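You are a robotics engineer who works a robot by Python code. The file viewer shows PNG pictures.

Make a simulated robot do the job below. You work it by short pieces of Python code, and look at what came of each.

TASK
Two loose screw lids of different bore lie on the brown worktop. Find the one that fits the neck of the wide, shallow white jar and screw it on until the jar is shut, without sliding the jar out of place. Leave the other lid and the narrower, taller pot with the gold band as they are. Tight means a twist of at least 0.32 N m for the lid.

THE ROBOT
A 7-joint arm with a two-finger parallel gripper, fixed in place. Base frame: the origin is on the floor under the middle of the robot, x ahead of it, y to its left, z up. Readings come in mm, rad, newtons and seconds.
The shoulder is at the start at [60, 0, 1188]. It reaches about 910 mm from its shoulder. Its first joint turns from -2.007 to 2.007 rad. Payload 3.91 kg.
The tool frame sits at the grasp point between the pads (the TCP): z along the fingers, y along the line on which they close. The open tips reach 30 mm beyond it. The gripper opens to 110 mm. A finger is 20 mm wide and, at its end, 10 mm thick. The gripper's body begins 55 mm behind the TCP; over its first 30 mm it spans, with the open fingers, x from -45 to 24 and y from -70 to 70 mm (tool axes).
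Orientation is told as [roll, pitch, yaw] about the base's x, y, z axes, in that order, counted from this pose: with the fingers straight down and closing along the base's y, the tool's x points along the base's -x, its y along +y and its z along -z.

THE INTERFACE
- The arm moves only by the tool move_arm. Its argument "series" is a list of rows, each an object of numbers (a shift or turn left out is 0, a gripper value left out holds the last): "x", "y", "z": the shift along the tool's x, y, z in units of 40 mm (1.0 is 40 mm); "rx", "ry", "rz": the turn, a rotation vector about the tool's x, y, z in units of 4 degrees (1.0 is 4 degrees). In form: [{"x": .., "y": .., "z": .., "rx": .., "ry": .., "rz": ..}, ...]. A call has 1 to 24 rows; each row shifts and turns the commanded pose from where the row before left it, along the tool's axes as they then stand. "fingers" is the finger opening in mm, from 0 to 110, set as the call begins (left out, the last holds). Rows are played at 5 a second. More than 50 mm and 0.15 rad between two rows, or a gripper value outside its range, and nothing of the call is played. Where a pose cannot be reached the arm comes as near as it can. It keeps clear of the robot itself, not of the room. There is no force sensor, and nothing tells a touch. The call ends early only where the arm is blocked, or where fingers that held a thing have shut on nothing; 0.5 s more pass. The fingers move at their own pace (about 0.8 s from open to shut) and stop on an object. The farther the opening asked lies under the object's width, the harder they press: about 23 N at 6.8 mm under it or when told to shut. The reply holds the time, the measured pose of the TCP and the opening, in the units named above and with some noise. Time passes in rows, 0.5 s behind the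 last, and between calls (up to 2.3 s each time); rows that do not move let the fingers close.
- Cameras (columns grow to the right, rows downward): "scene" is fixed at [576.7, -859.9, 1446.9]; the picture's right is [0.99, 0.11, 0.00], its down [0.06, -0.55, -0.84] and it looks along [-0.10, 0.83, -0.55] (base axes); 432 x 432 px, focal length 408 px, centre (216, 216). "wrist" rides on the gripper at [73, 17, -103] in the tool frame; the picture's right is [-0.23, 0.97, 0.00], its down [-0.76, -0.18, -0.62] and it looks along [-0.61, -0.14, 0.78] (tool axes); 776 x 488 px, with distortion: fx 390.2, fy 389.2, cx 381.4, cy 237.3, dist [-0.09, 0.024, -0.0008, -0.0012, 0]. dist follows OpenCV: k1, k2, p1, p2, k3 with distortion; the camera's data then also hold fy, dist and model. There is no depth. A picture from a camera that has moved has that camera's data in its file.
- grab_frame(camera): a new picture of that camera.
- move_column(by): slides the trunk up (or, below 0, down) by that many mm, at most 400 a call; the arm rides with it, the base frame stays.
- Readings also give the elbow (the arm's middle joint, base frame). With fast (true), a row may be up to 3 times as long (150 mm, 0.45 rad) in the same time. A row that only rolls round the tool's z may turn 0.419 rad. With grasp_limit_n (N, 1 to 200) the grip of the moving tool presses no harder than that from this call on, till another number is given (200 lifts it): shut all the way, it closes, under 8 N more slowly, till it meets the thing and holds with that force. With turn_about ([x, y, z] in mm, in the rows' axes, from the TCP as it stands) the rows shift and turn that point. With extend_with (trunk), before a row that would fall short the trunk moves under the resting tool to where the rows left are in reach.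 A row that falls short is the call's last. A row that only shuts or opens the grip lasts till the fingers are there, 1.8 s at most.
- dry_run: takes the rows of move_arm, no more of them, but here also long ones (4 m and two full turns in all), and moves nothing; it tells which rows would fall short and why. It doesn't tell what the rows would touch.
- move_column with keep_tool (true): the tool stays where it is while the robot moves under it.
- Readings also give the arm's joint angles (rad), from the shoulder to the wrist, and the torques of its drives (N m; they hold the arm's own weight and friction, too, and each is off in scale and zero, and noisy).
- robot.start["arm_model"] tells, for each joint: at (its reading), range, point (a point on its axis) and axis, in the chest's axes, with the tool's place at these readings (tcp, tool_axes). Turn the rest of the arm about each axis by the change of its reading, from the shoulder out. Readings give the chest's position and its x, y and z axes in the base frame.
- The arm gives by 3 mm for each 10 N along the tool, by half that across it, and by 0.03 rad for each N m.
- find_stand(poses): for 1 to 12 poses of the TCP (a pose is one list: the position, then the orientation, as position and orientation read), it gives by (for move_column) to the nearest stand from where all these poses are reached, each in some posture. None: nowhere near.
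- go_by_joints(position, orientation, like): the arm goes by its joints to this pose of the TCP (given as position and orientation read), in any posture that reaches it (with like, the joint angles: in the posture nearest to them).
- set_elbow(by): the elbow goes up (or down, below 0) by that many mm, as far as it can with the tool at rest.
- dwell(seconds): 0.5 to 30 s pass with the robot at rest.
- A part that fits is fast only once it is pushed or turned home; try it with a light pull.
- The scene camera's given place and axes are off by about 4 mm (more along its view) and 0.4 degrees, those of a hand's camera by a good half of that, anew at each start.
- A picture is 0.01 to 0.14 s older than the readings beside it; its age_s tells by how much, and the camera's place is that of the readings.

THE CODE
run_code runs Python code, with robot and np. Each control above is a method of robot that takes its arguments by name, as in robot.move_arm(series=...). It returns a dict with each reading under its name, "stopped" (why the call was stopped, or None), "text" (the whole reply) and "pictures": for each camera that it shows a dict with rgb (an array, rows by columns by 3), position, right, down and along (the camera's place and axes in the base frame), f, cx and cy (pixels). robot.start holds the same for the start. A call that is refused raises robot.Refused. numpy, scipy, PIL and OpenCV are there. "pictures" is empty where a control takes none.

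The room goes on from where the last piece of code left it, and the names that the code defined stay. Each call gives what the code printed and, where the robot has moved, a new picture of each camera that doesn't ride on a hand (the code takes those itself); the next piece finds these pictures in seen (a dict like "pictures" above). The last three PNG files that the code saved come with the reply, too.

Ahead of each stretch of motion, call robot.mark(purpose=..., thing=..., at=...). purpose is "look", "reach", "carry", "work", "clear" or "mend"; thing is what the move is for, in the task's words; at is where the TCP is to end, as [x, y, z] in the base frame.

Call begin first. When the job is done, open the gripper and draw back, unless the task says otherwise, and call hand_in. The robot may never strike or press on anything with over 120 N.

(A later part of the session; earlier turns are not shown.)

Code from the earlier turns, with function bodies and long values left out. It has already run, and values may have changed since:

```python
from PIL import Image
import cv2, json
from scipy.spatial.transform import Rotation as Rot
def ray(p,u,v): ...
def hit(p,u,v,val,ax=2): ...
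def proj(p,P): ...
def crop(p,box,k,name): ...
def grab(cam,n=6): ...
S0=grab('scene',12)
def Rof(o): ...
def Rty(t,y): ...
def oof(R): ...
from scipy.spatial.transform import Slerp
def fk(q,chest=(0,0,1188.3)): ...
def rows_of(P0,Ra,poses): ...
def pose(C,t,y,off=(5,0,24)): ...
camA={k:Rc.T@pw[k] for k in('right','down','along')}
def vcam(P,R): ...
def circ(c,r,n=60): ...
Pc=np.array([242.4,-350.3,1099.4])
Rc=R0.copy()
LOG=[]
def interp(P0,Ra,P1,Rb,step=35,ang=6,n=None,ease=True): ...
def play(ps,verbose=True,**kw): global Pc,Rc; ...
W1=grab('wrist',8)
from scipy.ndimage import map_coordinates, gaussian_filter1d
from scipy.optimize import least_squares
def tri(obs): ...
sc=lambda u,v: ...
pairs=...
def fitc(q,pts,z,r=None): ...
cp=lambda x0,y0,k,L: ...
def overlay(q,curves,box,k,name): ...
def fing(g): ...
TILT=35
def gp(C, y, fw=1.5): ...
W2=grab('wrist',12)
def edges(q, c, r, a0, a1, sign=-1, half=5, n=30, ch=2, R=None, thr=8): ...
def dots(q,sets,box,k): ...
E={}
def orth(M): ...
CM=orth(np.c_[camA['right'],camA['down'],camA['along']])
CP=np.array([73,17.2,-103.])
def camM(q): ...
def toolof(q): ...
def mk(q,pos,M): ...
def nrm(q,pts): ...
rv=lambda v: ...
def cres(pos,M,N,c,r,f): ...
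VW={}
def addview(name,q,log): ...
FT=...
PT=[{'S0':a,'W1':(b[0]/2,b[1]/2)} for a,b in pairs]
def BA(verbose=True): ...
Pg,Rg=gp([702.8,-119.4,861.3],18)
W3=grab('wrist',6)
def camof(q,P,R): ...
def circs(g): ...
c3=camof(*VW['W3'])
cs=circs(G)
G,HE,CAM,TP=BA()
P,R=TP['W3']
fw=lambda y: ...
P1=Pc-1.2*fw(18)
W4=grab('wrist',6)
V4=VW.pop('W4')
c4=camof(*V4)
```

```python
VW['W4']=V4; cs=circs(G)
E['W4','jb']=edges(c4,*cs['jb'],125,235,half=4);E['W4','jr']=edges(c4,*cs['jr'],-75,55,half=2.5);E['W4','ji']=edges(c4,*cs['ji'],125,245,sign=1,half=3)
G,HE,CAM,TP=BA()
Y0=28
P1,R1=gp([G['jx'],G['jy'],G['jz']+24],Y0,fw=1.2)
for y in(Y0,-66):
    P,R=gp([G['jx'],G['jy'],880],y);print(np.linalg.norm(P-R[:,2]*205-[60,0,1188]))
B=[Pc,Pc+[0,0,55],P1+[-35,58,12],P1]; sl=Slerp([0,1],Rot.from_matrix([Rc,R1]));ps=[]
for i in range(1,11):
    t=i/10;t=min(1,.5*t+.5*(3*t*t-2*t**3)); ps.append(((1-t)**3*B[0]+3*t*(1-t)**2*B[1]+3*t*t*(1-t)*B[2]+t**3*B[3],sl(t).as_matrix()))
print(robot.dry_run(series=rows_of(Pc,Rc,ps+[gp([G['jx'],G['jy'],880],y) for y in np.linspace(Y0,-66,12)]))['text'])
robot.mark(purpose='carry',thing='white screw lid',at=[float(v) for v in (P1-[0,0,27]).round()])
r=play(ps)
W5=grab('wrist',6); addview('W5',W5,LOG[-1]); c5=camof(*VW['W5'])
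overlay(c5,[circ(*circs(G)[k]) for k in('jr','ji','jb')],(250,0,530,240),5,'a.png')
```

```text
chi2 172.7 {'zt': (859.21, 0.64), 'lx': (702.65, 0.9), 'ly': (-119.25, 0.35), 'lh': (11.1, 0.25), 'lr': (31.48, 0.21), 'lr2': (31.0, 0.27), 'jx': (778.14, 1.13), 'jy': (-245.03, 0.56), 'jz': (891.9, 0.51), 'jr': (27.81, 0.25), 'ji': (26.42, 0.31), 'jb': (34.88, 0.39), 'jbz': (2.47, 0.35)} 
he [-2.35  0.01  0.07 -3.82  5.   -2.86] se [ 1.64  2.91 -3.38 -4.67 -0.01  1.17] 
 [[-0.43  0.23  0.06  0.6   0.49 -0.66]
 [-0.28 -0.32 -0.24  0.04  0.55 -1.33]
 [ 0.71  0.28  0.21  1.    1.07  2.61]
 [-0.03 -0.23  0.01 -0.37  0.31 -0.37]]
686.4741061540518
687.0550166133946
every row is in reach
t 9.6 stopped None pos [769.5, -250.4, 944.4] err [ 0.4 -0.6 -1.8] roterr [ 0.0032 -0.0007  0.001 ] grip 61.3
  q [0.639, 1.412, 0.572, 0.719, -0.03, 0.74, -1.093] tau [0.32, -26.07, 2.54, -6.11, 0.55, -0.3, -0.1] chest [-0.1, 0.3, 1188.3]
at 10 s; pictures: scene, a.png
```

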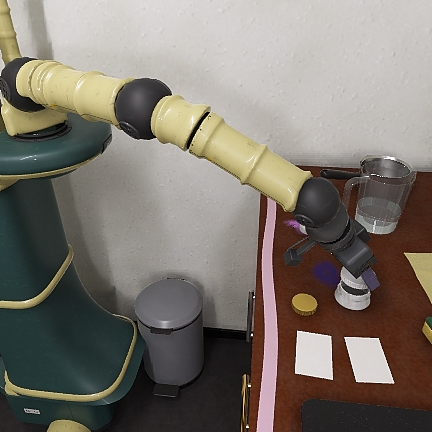

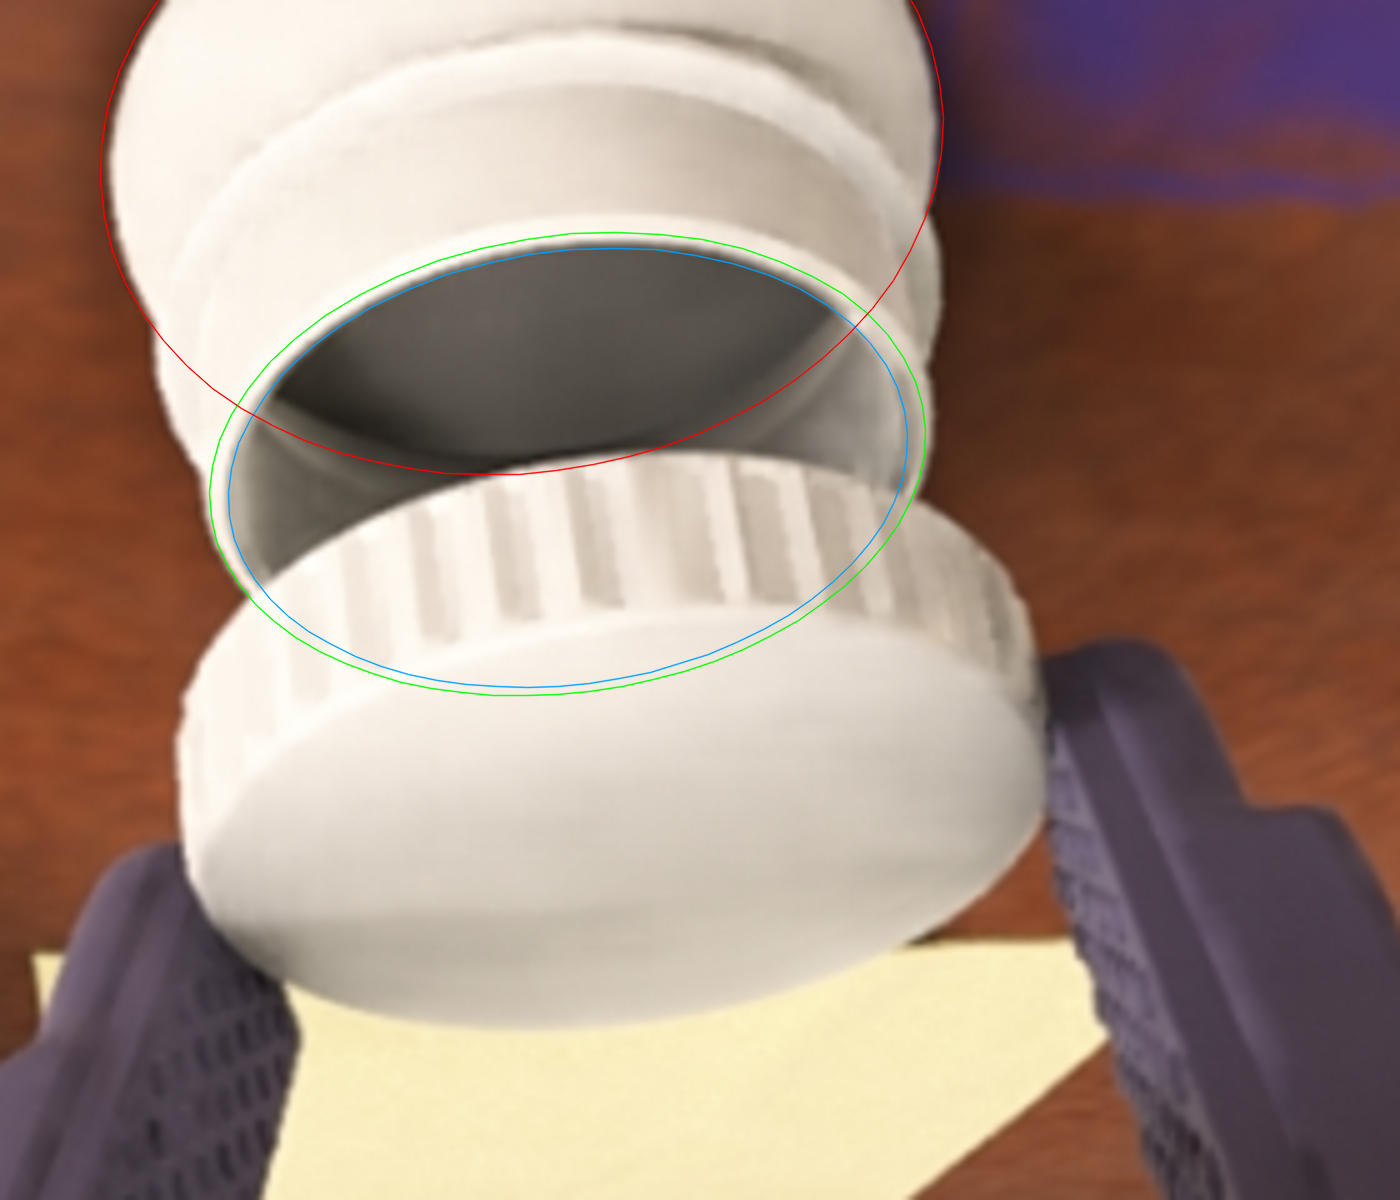

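```python
cs=circs(G)
E['W5','ji']=edges(c5,*cs['ji'],110,240,sign=1,half=3)
E['W5','jr']=edges(c5,cs['jr'][0],29,110,185,half=2,thr=2.5)
for k in list(E):
    if k[1]=='jb' and k[0] in('W3','W4'): E.pop(k)
G,HE,CAM,TP=BA()
def sil(q,c,r,zs,side,half=5,sign=-1):
    d=np.array(c[:2])-q['position'][:2];L=np.linalg.norm(d);b=np.arctan2(d[1],d[0]);out=[]
    for z in zs:
        rr=np.arange(r-half*L/390,r+half*L/390,0.03); a=b+side*(np.pi/2+np.arcsin(rr/L))
        pp=proj(q,np.c_[c[0]+rr*np.cos(a),c[1]+rr*np.sin(a),0*a+z])
        v=map_coordinates(q['f32'][...,2],[pp[:,1]-.5,pp[:,0]-.5],order=1,mode='nearest')
        out.append(rr[(sign*gaussian_filter1d(v,7,order=1)).argmax()])
    return np.array(out).round(2)
for k in('W1','W2','W3','W4','W5'):
    q=CAM[k];d=np.array([G['jx'],G['jy']])-q['position'][:2]
    print(k,np.degrees(np.arctan2(d[1],d[0])).round(),[sil(q,[G['jx'],G['jy']],28.4,[886,888,890],sd) for sd in(1,-1)])
# lid in the hand
def lidfit(q,c0,free_tilt=False):
    eb=edges(q,c0,31.5,108,252,half=4,thr=4); et=edges(q,np.array(c0)+[0,0,11.1],31,-75,75,half=4,thr=4)
    Nb,Nt=nrm(q,eb),nrm(q,et);M=camM(q)
    def res(x):
        Rt=rv([x[3]/1e3,x[4]/1e3,0]);pos=Rt.T@(q['position']-x[:3])
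        return np.r_[cres(pos,Rt.T@M,Nb,np.zeros(3),31.48,390),cres(pos,Rt.T@M,Nt,np.array([0,0,11.1]),31.0,390),x[3:]*(0.001 if free_tilt else 10)]
    f=least_squares(res,np.r_[c0,0,0],loss='soft_l1',f_scale=.3);return f.x,np.median(abs(f.fun))
for k in('W3','W4','W5'):
    P,R=TP[k]
    for ft in(True,False):
        x,e=lidfit(CAM[k],P+R@[10,0,31.7],ft);print(k,x.round(2),e.round(2),'in tool',(R.T@(x[:3]-P)).round(2))
LT=R.T@(x[:3]-P)
overlay(CAM['W5'],[circ(*circs(G)[k]) for k in('jr','ji')]+[circ(x[:3],31.5),circ(x[:3]+[0,0,11.1],31)],(250,0,530,240),5,'a.png')
```

```text
chi2 74.0 {'zt': (859.47, 0.51), 'lx': (702.19, 0.66), 'ly': (-119.43, 0.34), 'lh': (11.25, 0.25), 'lr': (31.37, 0.18), 'lr2': (30.81, 0.25), 'jx': (777.95, 0.71), 'jy': (-244.94, 0.36), 'jz': (891.71, 0.4), 'jr': (28.44, 0.15), 'ji': (26.09, 0.13), 'jb': (34.22, 0.52), 'jbz': (1.82, 0.46)} 
he [-2.21  0.36  0.22 -2.02  3.67 -1.6 ] se [ 1.22  3.24 -2.08 -5.82 -0.38  1.45] 
 [[-0.51  0.36 -0.16  0.3   0.59  0.52]
 [-0.25 -0.39 -0.35  0.43  0.8  -0.55]
 [ 0.39  0.09  0.46  0.48  0.22 -0.01]
 [-0.08 -0.24 -0.04  0.13  0.97 -0.49]
 [ 0.42  0.15  0.11  0.11 -0.36 -0.03]]
W1 -15.0 [array([28.5 , 28.29, 28.17]), array([28.83, 28.29, 28.35])]
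W2 -24.0 [array([27.81, 25.77, 25.71]), array([28.59, 28.65, 28.65])]
W3 -27.0 [array([27.21, 26.28, 25.86]), array([28.65, 28.56, 28.5 ])]
W4 -27.0 [array([28.28, 28.22, 27.95]), array([28.79, 28.7 , 28.7 ])]
W5 20.0 [array([27.49, 29.17, 28.36]), array([29.71, 29.17, 28.3 ])]
W3 [ 7.0284e+02 -1.1933e+02  8.5913e+02 -4.9000e-01 -7.2300e+00] 0.08 in tool [10.4  -0.29 31.63]
W3 [ 702.3  -119.41  859.44   -0.     -0.  ] 0.21 in tool [10.67 -0.2  31.07]
W4 [ 702.19 -119.66  859.2    -1.38   -4.87] 0.07 in tool [ 9.8  -0.17 32.75]
W4 [ 701.82 -119.7   859.4    -0.     -0.  ] 0.16 in tool [ 9.98 -0.1  32.38]
W5 [ 779.61 -244.06  912.23    4.72  -12.38] 0.08 in tool [ 9.7  -0.21 32.98]
W5 [ 778.98 -244.26  912.45    0.     -0.  ] 0.27 in tool [10.11 -0.08 32.43]
at 10 s; pictures: a.png
```

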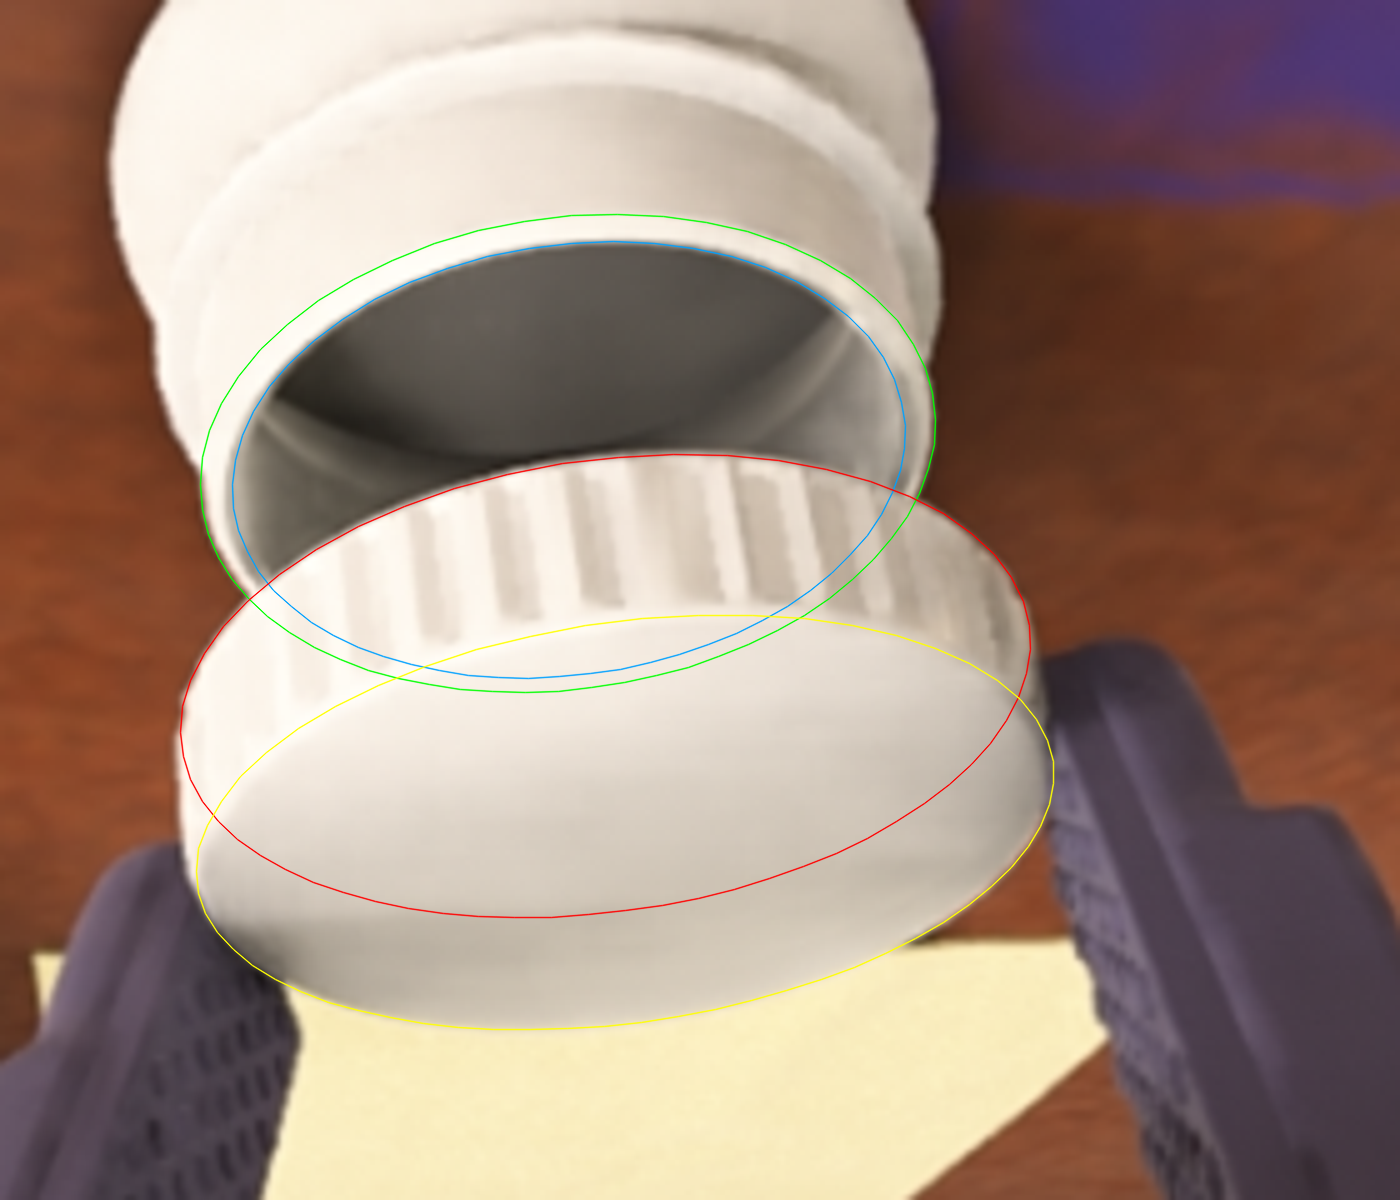

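```python
JC=np.array([G['jx'],G['jy']])
def force(r,r0):
    P,R,pts,axs=fk(r['joint angles'],r['chest position']); X=P+R@LT
    Jv=np.array([np.cross(a,(X-c)/1e3) for a,c in zip(axs,pts)]); d=np.array(r['joint torques'])-r0['joint torques']
    return (-np.linalg.lstsq(Jv,d,rcond=None)[0]).round(1),d.round(2)
rH=LOG[-1][2]
P1=Pc+np.r_[JC-x[:2],888.7-x[2]]
ps=[(np.r_[P1[:2],Pc[2]+(P1[2]-Pc[2])*t],Rc) for t in(.25,.55,.78,.92,1)]
r=play(ps);print(force(r,rH))
def look(name='a.png',n=4):
    q=grab('wrist',n); addview('tmp',q,LOG[-1]); V=VW.pop('tmp'); c=camof(*V); P,R=V[1:]
    return c,P,R
c6,P,R=look()
for ft in(True,False):
    x,e=lidfit(c6,P+R@LT,ft);print(x.round(2),e.round(2),'in tool',(R.T@(x[:3]-P)).round(2))
overlay(c6,[circ(*circs(G)[k]) for k in('jr','jb')],(250,0,530,240),5,'a.png')
```

```text
t 10.8 stopped None pos [767.9, -249.9, 921.9] err [-0.2  0.6 -0.6] roterr [ 0.0034 -0.0029 -0.0005] grip 61.3
  q [0.637, 1.456, 0.574, 0.695, -0.031, 0.724, -1.114] tau [0.26, -26.09, 2.9, -6.09, 0.48, -0.29, -0.16] chest [0.0, 0.1, 1188.3]
(array([-0.1, -0.2, -0.1]), array([-0.06, -0.02,  0.36,  0.02, -0.07,  0.01, -0.06]))
[ 7.7779e+02 -2.4542e+02  8.8960e+02 -8.1000e-01 -6.2400e+00] 0.16 in tool [ 9.78 -0.15 32.64]
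[ 777.4  -245.58  889.85   -0.     -0.  ] 0.21 in tool [ 9.97 -0.1  32.19]
at 11 s; pictures: scene, a.png
```

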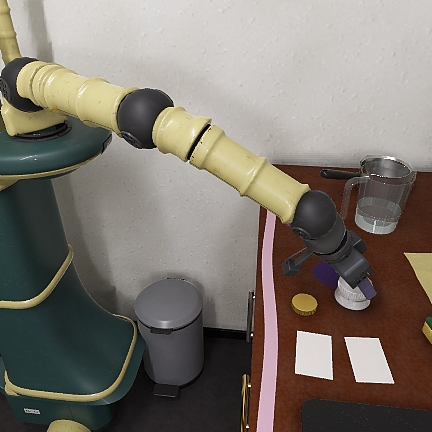

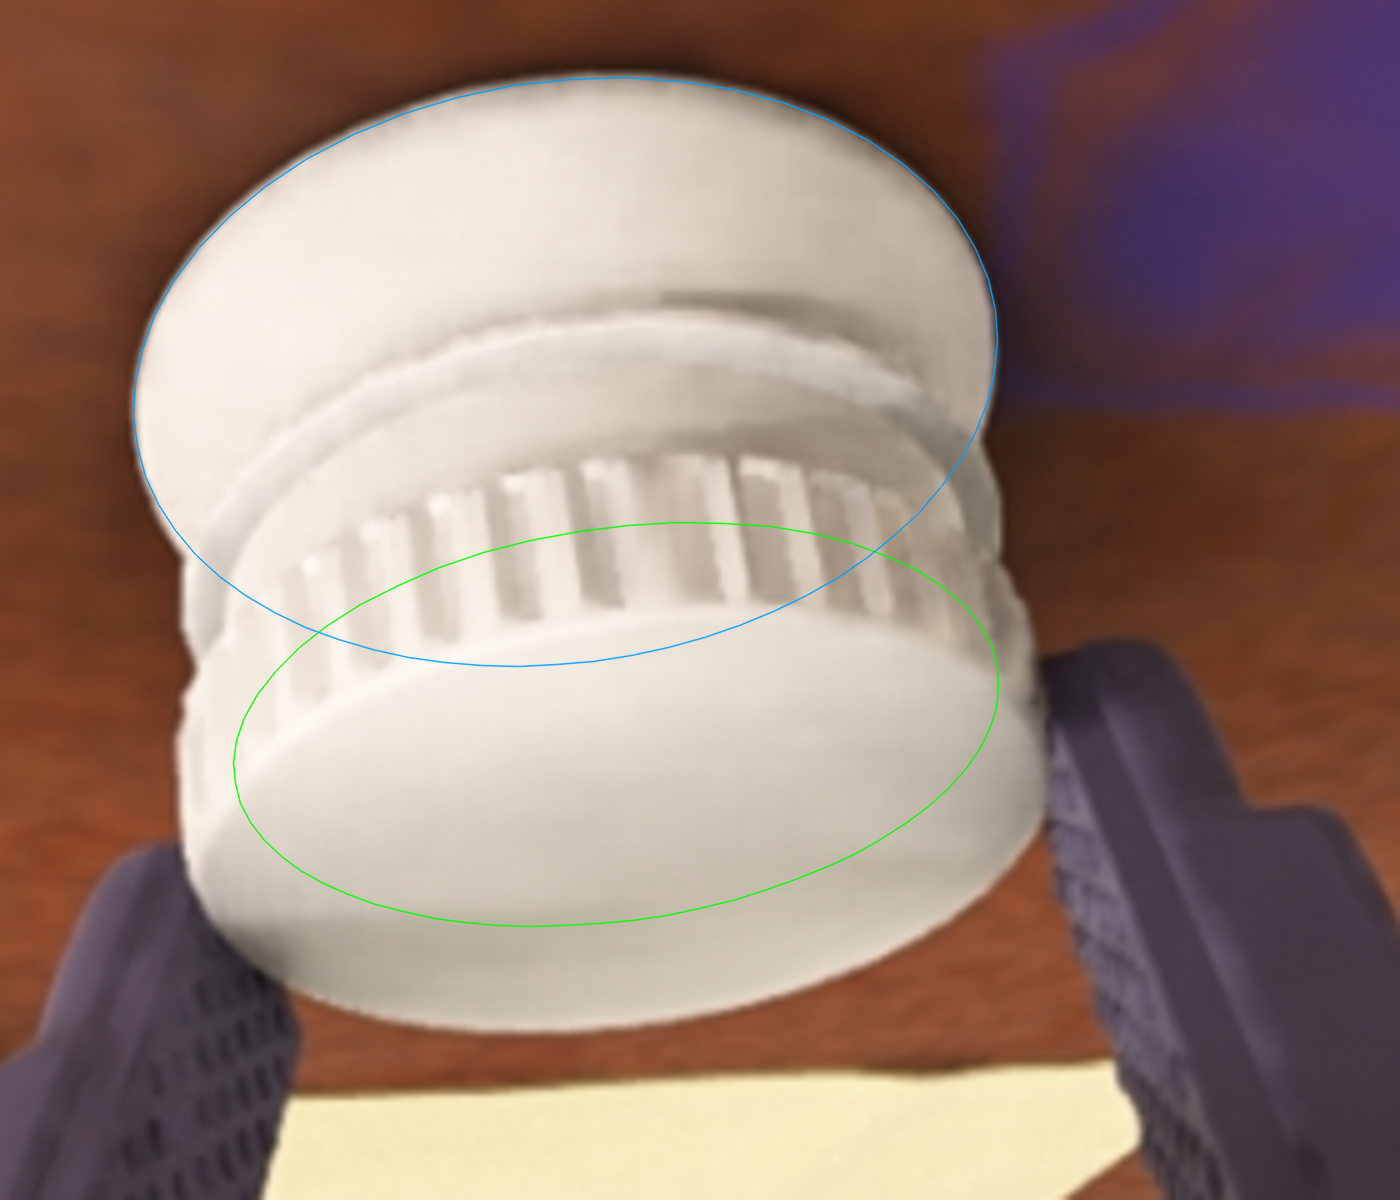

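```python
r6=r
P1=Pc+[0.2,0.2,-4.5]
r=play(interp(Pc,Rc,P1,Rc,n=3));print(force(r,r6),'cmd lid',Pc+Rc@LT)
def report(c,P,R):
    for ft in(True,False):
        x,e=lidfit(c,P+R@LT,ft);print(x.round(2).tolist(),e.round(2),'in tool',(R.T@(x[:3]-P)).round(2))
    cj,rj=circs(G)['jb']; eb=edges(c,cj,rj,105,255,half=7);N=nrm(c,eb)
    f=least_squares(lambda a:cres(c['position'],camM(c),N,np.r_[a,cj[2]],rj,390),cj[:2],loss='soft_l1',f_scale=.3);print('jar base',f.x.round(2),np.median(abs(f.fun)).round(2))
    overlay(c,[circ(*circs(G)[k]) for k in('jb',)],(250,0,530,240),5,'a.png')
    return x
report(c6,P,R)
c7,P,R=look();x=report(c7,P,R)
```

```text
t 11.8 stopped None pos [769.3, -251.4, 918.0] err [ 1.  -1.1  0. ] roterr [ 0.0027  0.0001 -0.001 ] grip 61.3
  q [0.634, 1.464, 0.574, 0.682, -0.031, 0.728, -1.117] tau [-0.41, -24.94, 2.98, -6.29, 0.49, -0.09, -0.11] chest [0.0, 0.2, 1188.3]
(array([-2. , -0.2,  2. ]), array([-0.67,  1.15,  0.08, -0.2 ,  0.01,  0.2 ,  0.05])) cmd lid [ 777.45363783 -245.52786778  885.5915945 ]
[777.79, -245.42, 889.6, -0.81, -6.24] 0.16 in tool [ 9.78 -0.15 32.64]
[777.4, -245.58, 889.85, -0.0, -0.0] 0.21 in tool [ 9.97 -0.1  32.19]
jar base [ 777.81 -245.04] 0.27
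[778.13, -245.29, 885.9, -1.45, -4.35] 0.15 in tool [ 9.81 -0.14 32.62]
[777.87, -245.4, 886.06, -0.0, -0.0] 0.24 in tool [ 9.95 -0.11 32.32]
jar base [ 777.84 -245.47] 0.33
at 12 s; pictures: scene, a.png
```

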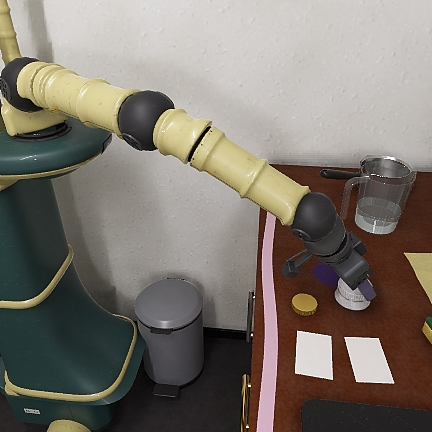

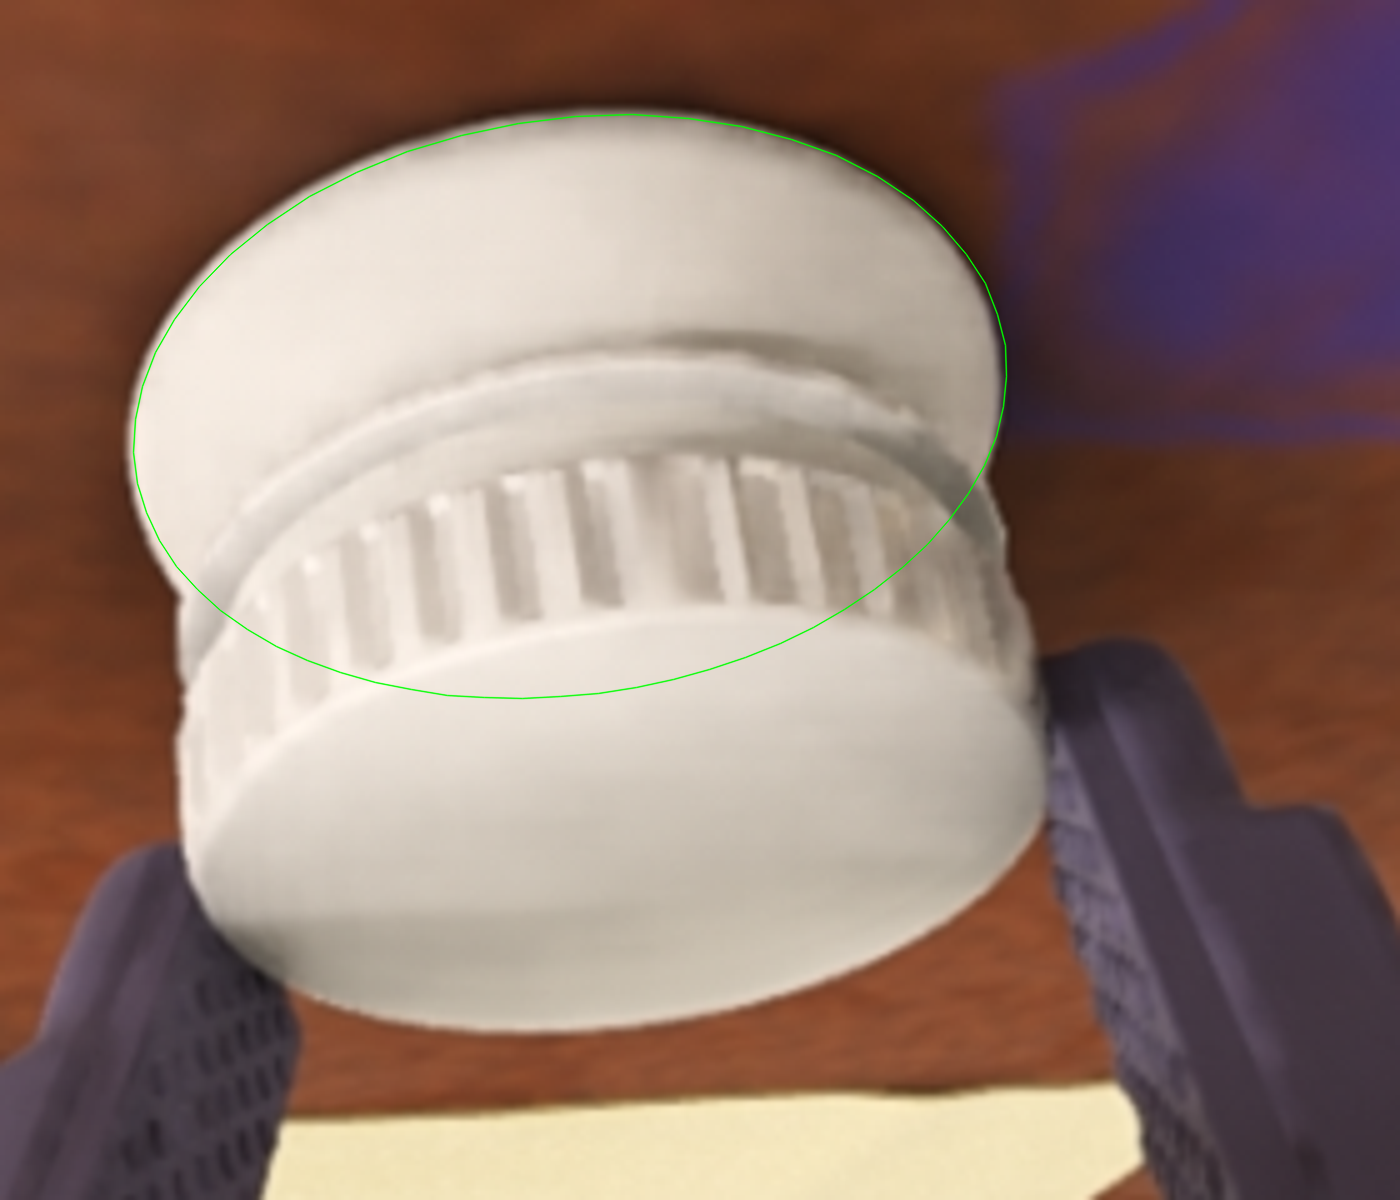

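```python
LT=np.array([9.95,-0.1,32.3]); JC=np.array([777.6,-245.3])
def sp(y,z,F=0.,lt=None,jc=None):
    R=Rty(TILT,y); c,s_=np.cos(np.radians(TILT)),np.sin(np.radians(TILT))
    return np.r_[JC if jc is None else jc,z]-R@(LT if lt is None else lt)+R@[0.15*F*s_,0,0.3*F*c],R
ease=lambda t:min(1,.5*t+.5*(3*t*t-2*t**3))
def stroke(y0,y1,z0,z1,F0,F1,n):
    return [sp(y0+(y1-y0)*ease(i/n),z0+(z1-z0)*ease(i/n),F0+(F1-F0)*ease(i/n)) for i in range(1,n+1)]
Y1=-66
ps=[sp(Y0,886.1,6),sp(Y0,886.1,10)]+stroke(Y0,Y1,886.1,885.3,10,10,17)
robot.mark(purpose='work',thing='white screw lid',at=[float(v) for v in ps[-1][0].round()])
r=play(ps);print('cmd lid',Pc+Rc@LT)
c8,P,R=look();x=report(c8,P,R)
```

```text
t 15.9 stopped None pos [774.4, -236.5, 917.6] err [ 0.6 -0.1  2.6] roterr [-0.0043 -0.0055  0.0072] grip 61.3
  q [-0.044, 1.527, -0.876, 0.684, 0.442, 0.745, 0.953] tau [-0.48, -21.53, -3.2, -4.02, 0.26, 0.12, -0.06] chest [-0.4, 0.4, 1188.3]
cmd lid [ 777.88665557 -245.94383894  882.79348489]
[778.81, -245.68, 884.83, -6.46, 0.76] 0.17 in tool [10.08 -0.27 32.53]
[778.69, -245.26, 885.05, -0.0, -0.0] 0.27 in tool [10.31 -0.21 32.1 ]
jar base [ 778.73 -244.45] 0.65
at 16 s; pictures: scene, a.png
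```

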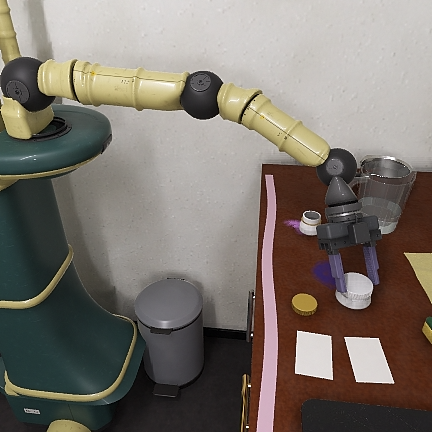

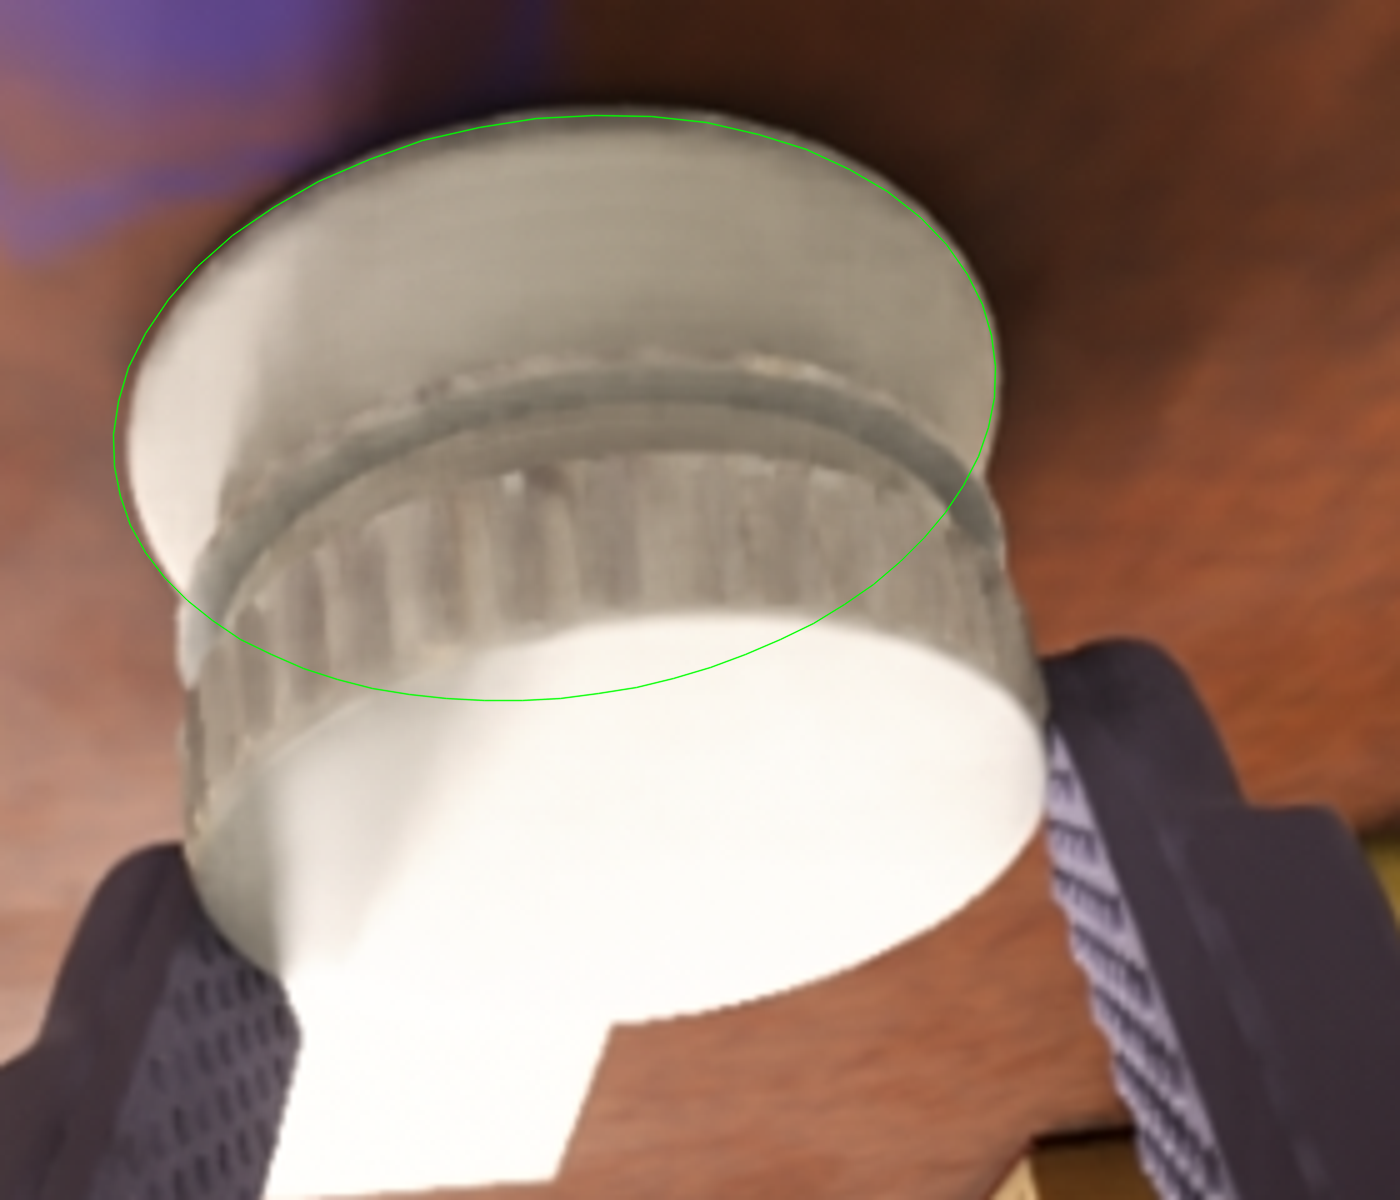

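```python
from scipy.ndimage import gaussian_filter
c8,P,R=look(n=12)
def enh(c,box=(265,10,470,170),k=5,g=5,sg=5):
    a=c['f32'].mean(2);a=np.log(a+5);h=gaussian_filter(a,.6)-gaussian_filter(a,sg)
    h=np.clip(128+h*255*g,0,255).astype(np.uint8)
    return np.array(Image.fromarray(h).crop(box).resize(((box[2]-box[0])*k,(box[3]-box[1])*k),Image.BICUBIC))
Image.fromarray(np.hstack([enh(c7,k=4),enh(c8,k=4)])).save('a.png')
Image.fromarray(c8['rgb']).resize((1552,976),Image.BICUBIC).save('b.png')
def prof(c,u0=375,du=0.17):
    v=np.arange(10,130,.25);return v,np.mean([map_coordinates(c['f32'][...,2],[v-.5,u0+o+du*(v-20)-.5],order=1) for o in range(-6,7)],0)
im=np.full((600,1440,3),255,np.uint8)
for c,col in((c6,(0,0,255)),(c7,(0,160,0)),(c8,(255,0,0))):
    v,y=prof(c);cv2.polylines(im,[np.c_[(v-10)*12,600-y*2.4].astype(np.int32)],False,col,1,cv2.LINE_AA)
Image.fromarray(im).save('c.png')
```

```text
at 16 s; pictures: a.png, b.png, c.png
```

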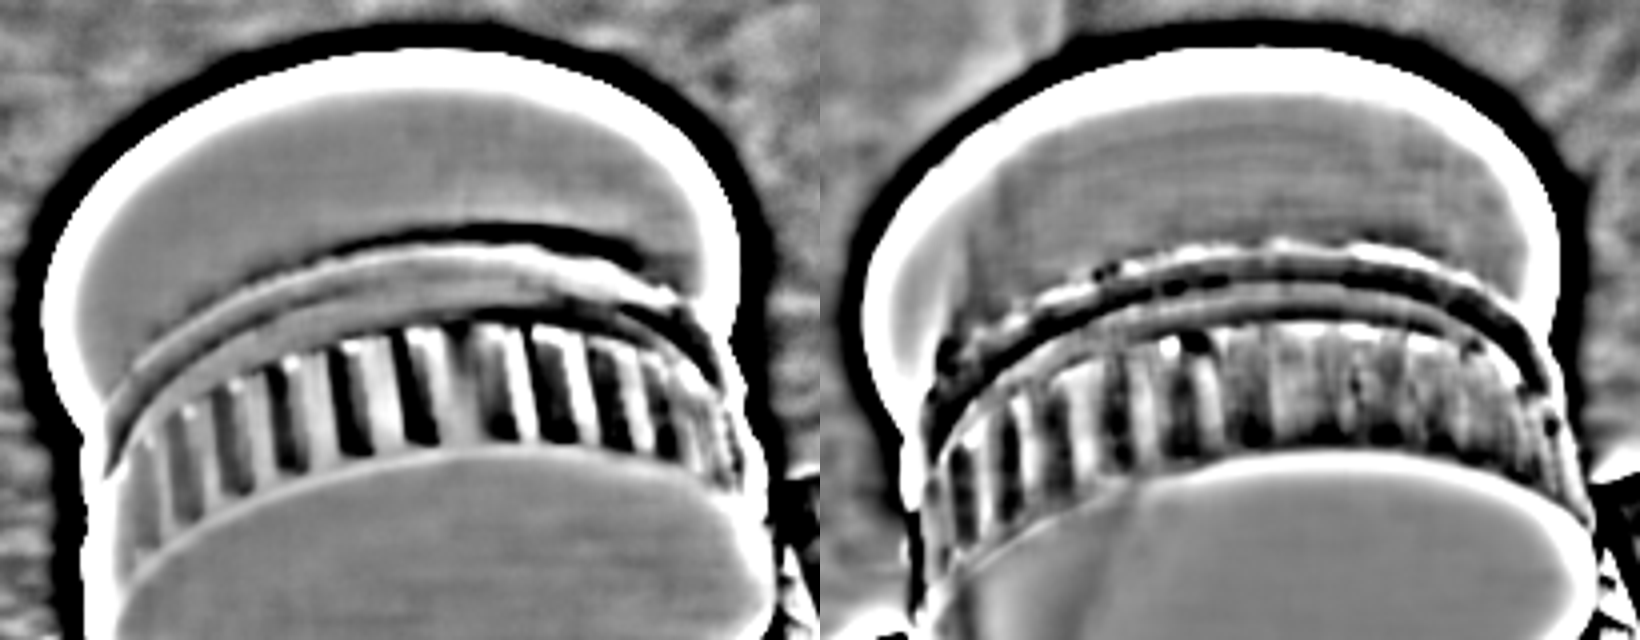

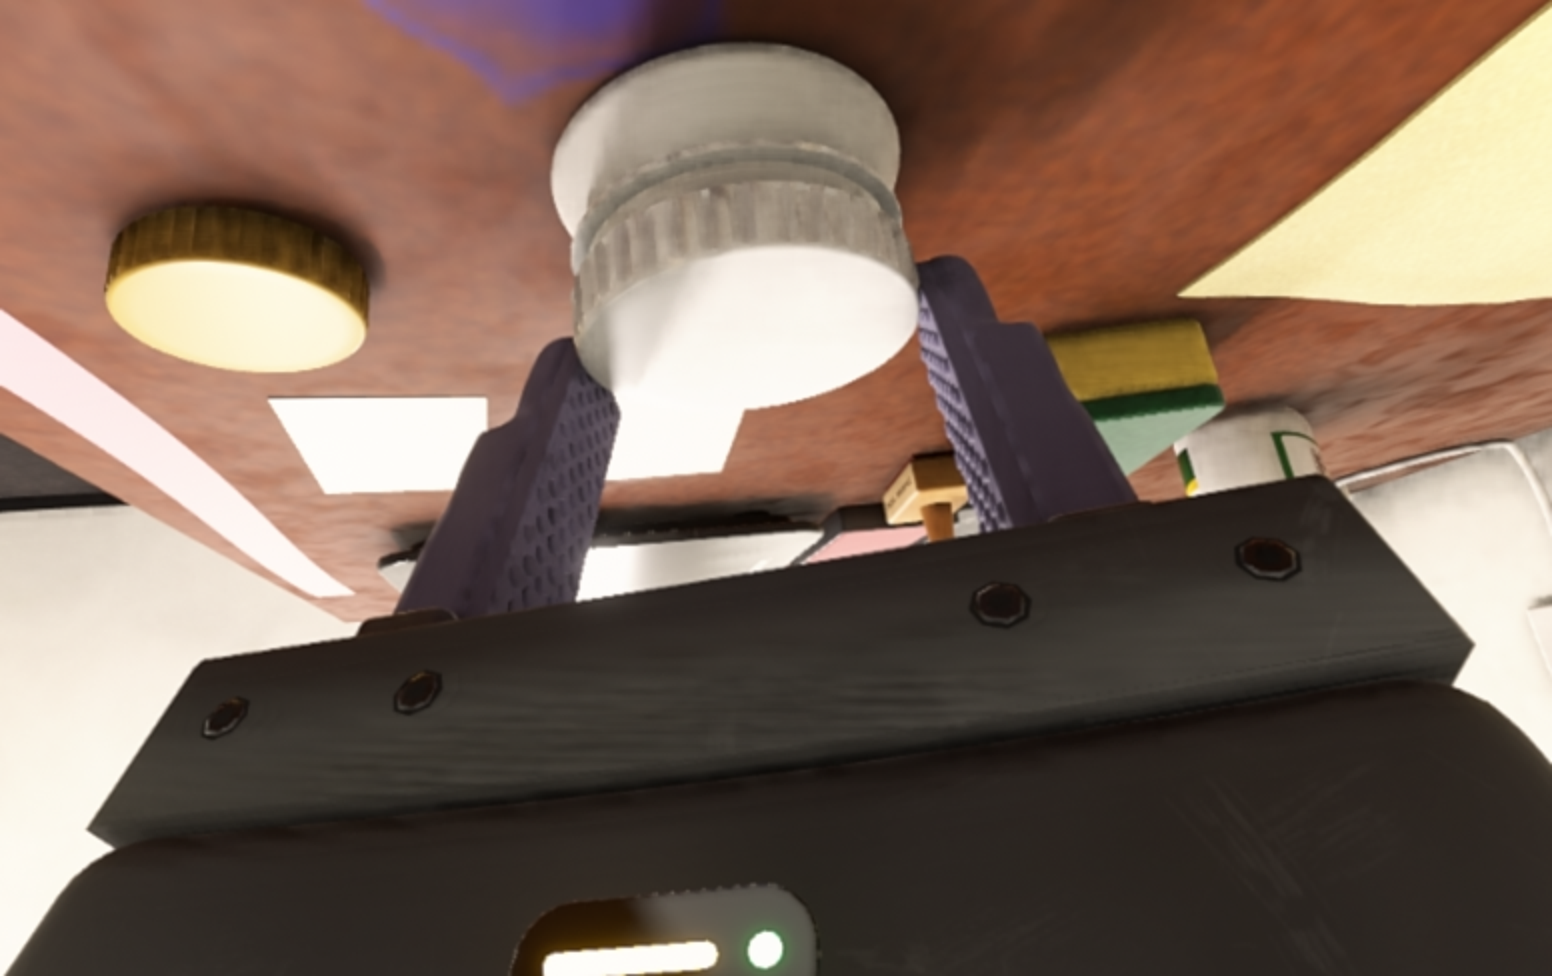

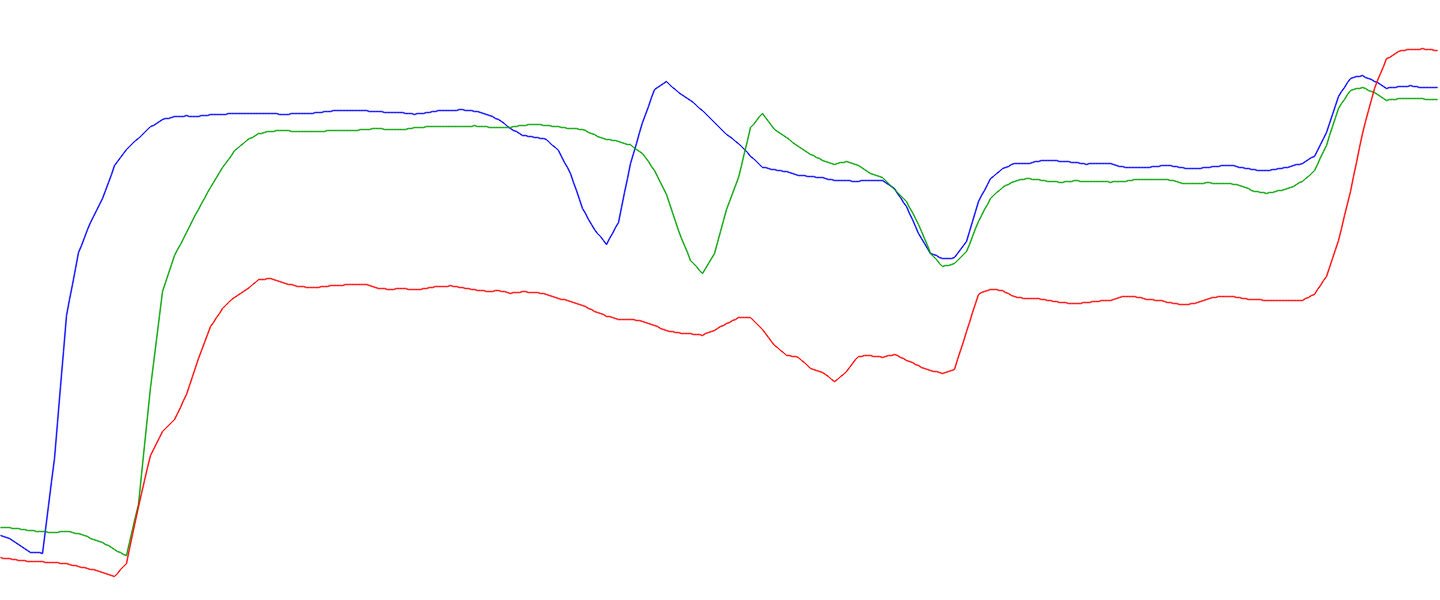

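```python
r8=r
JC=np.array([778.0,-245.0]); LT=np.array([9.4,0,31.8])
def back(z,y1=None,y0=None):
    y1=Y1 if y1 is None else y1; y0=Y0 if y0 is None else y0
    n=int(np.ceil(abs(y0-y1)/6.8))
    ps=[sp(y1,z)]*2+stroke(y1,y0,z,z,0,0,n)
    robot.mark(purpose='reach',thing='white screw lid',at=[float(v) for v in ps[-1][0].round()])
    return play(ps,fingers=76)
r9=back(885.8)
c9,P,R=look();x=report(c9,P,R)
Image.fromarray(np.hstack([enh(c7,k=4,g=8),enh(c9,k=4,g=8)])).save('b.png')
```

```text
t 19.6 stopped None pos [768.5, -250.4, 916.2] err [-0.2 -0.5 -1. ] roterr [-0.005  -0.0028  0.0043] grip 76.2
  q [0.627, 1.459, 0.545, 0.691, 0.009, 0.719, -1.141] tau [0.05, -25.4, 3.4, -6.64, 0.44, -0.17, -0.12] chest [-0.1, 0.2, 1188.2]
[779.72, -242.93, 884.55, 27.95, -41.0] 0.63 in tool [ 7.57  0.53 33.49]
[776.16, -244.83, 886.54, 0.0, -0.0] 1.23 in tool [ 9.73  0.53 29.54]
jar base [ 780.31 -241.35] 0.2
at 20 s; pictures: scene, a.png, b.png
```

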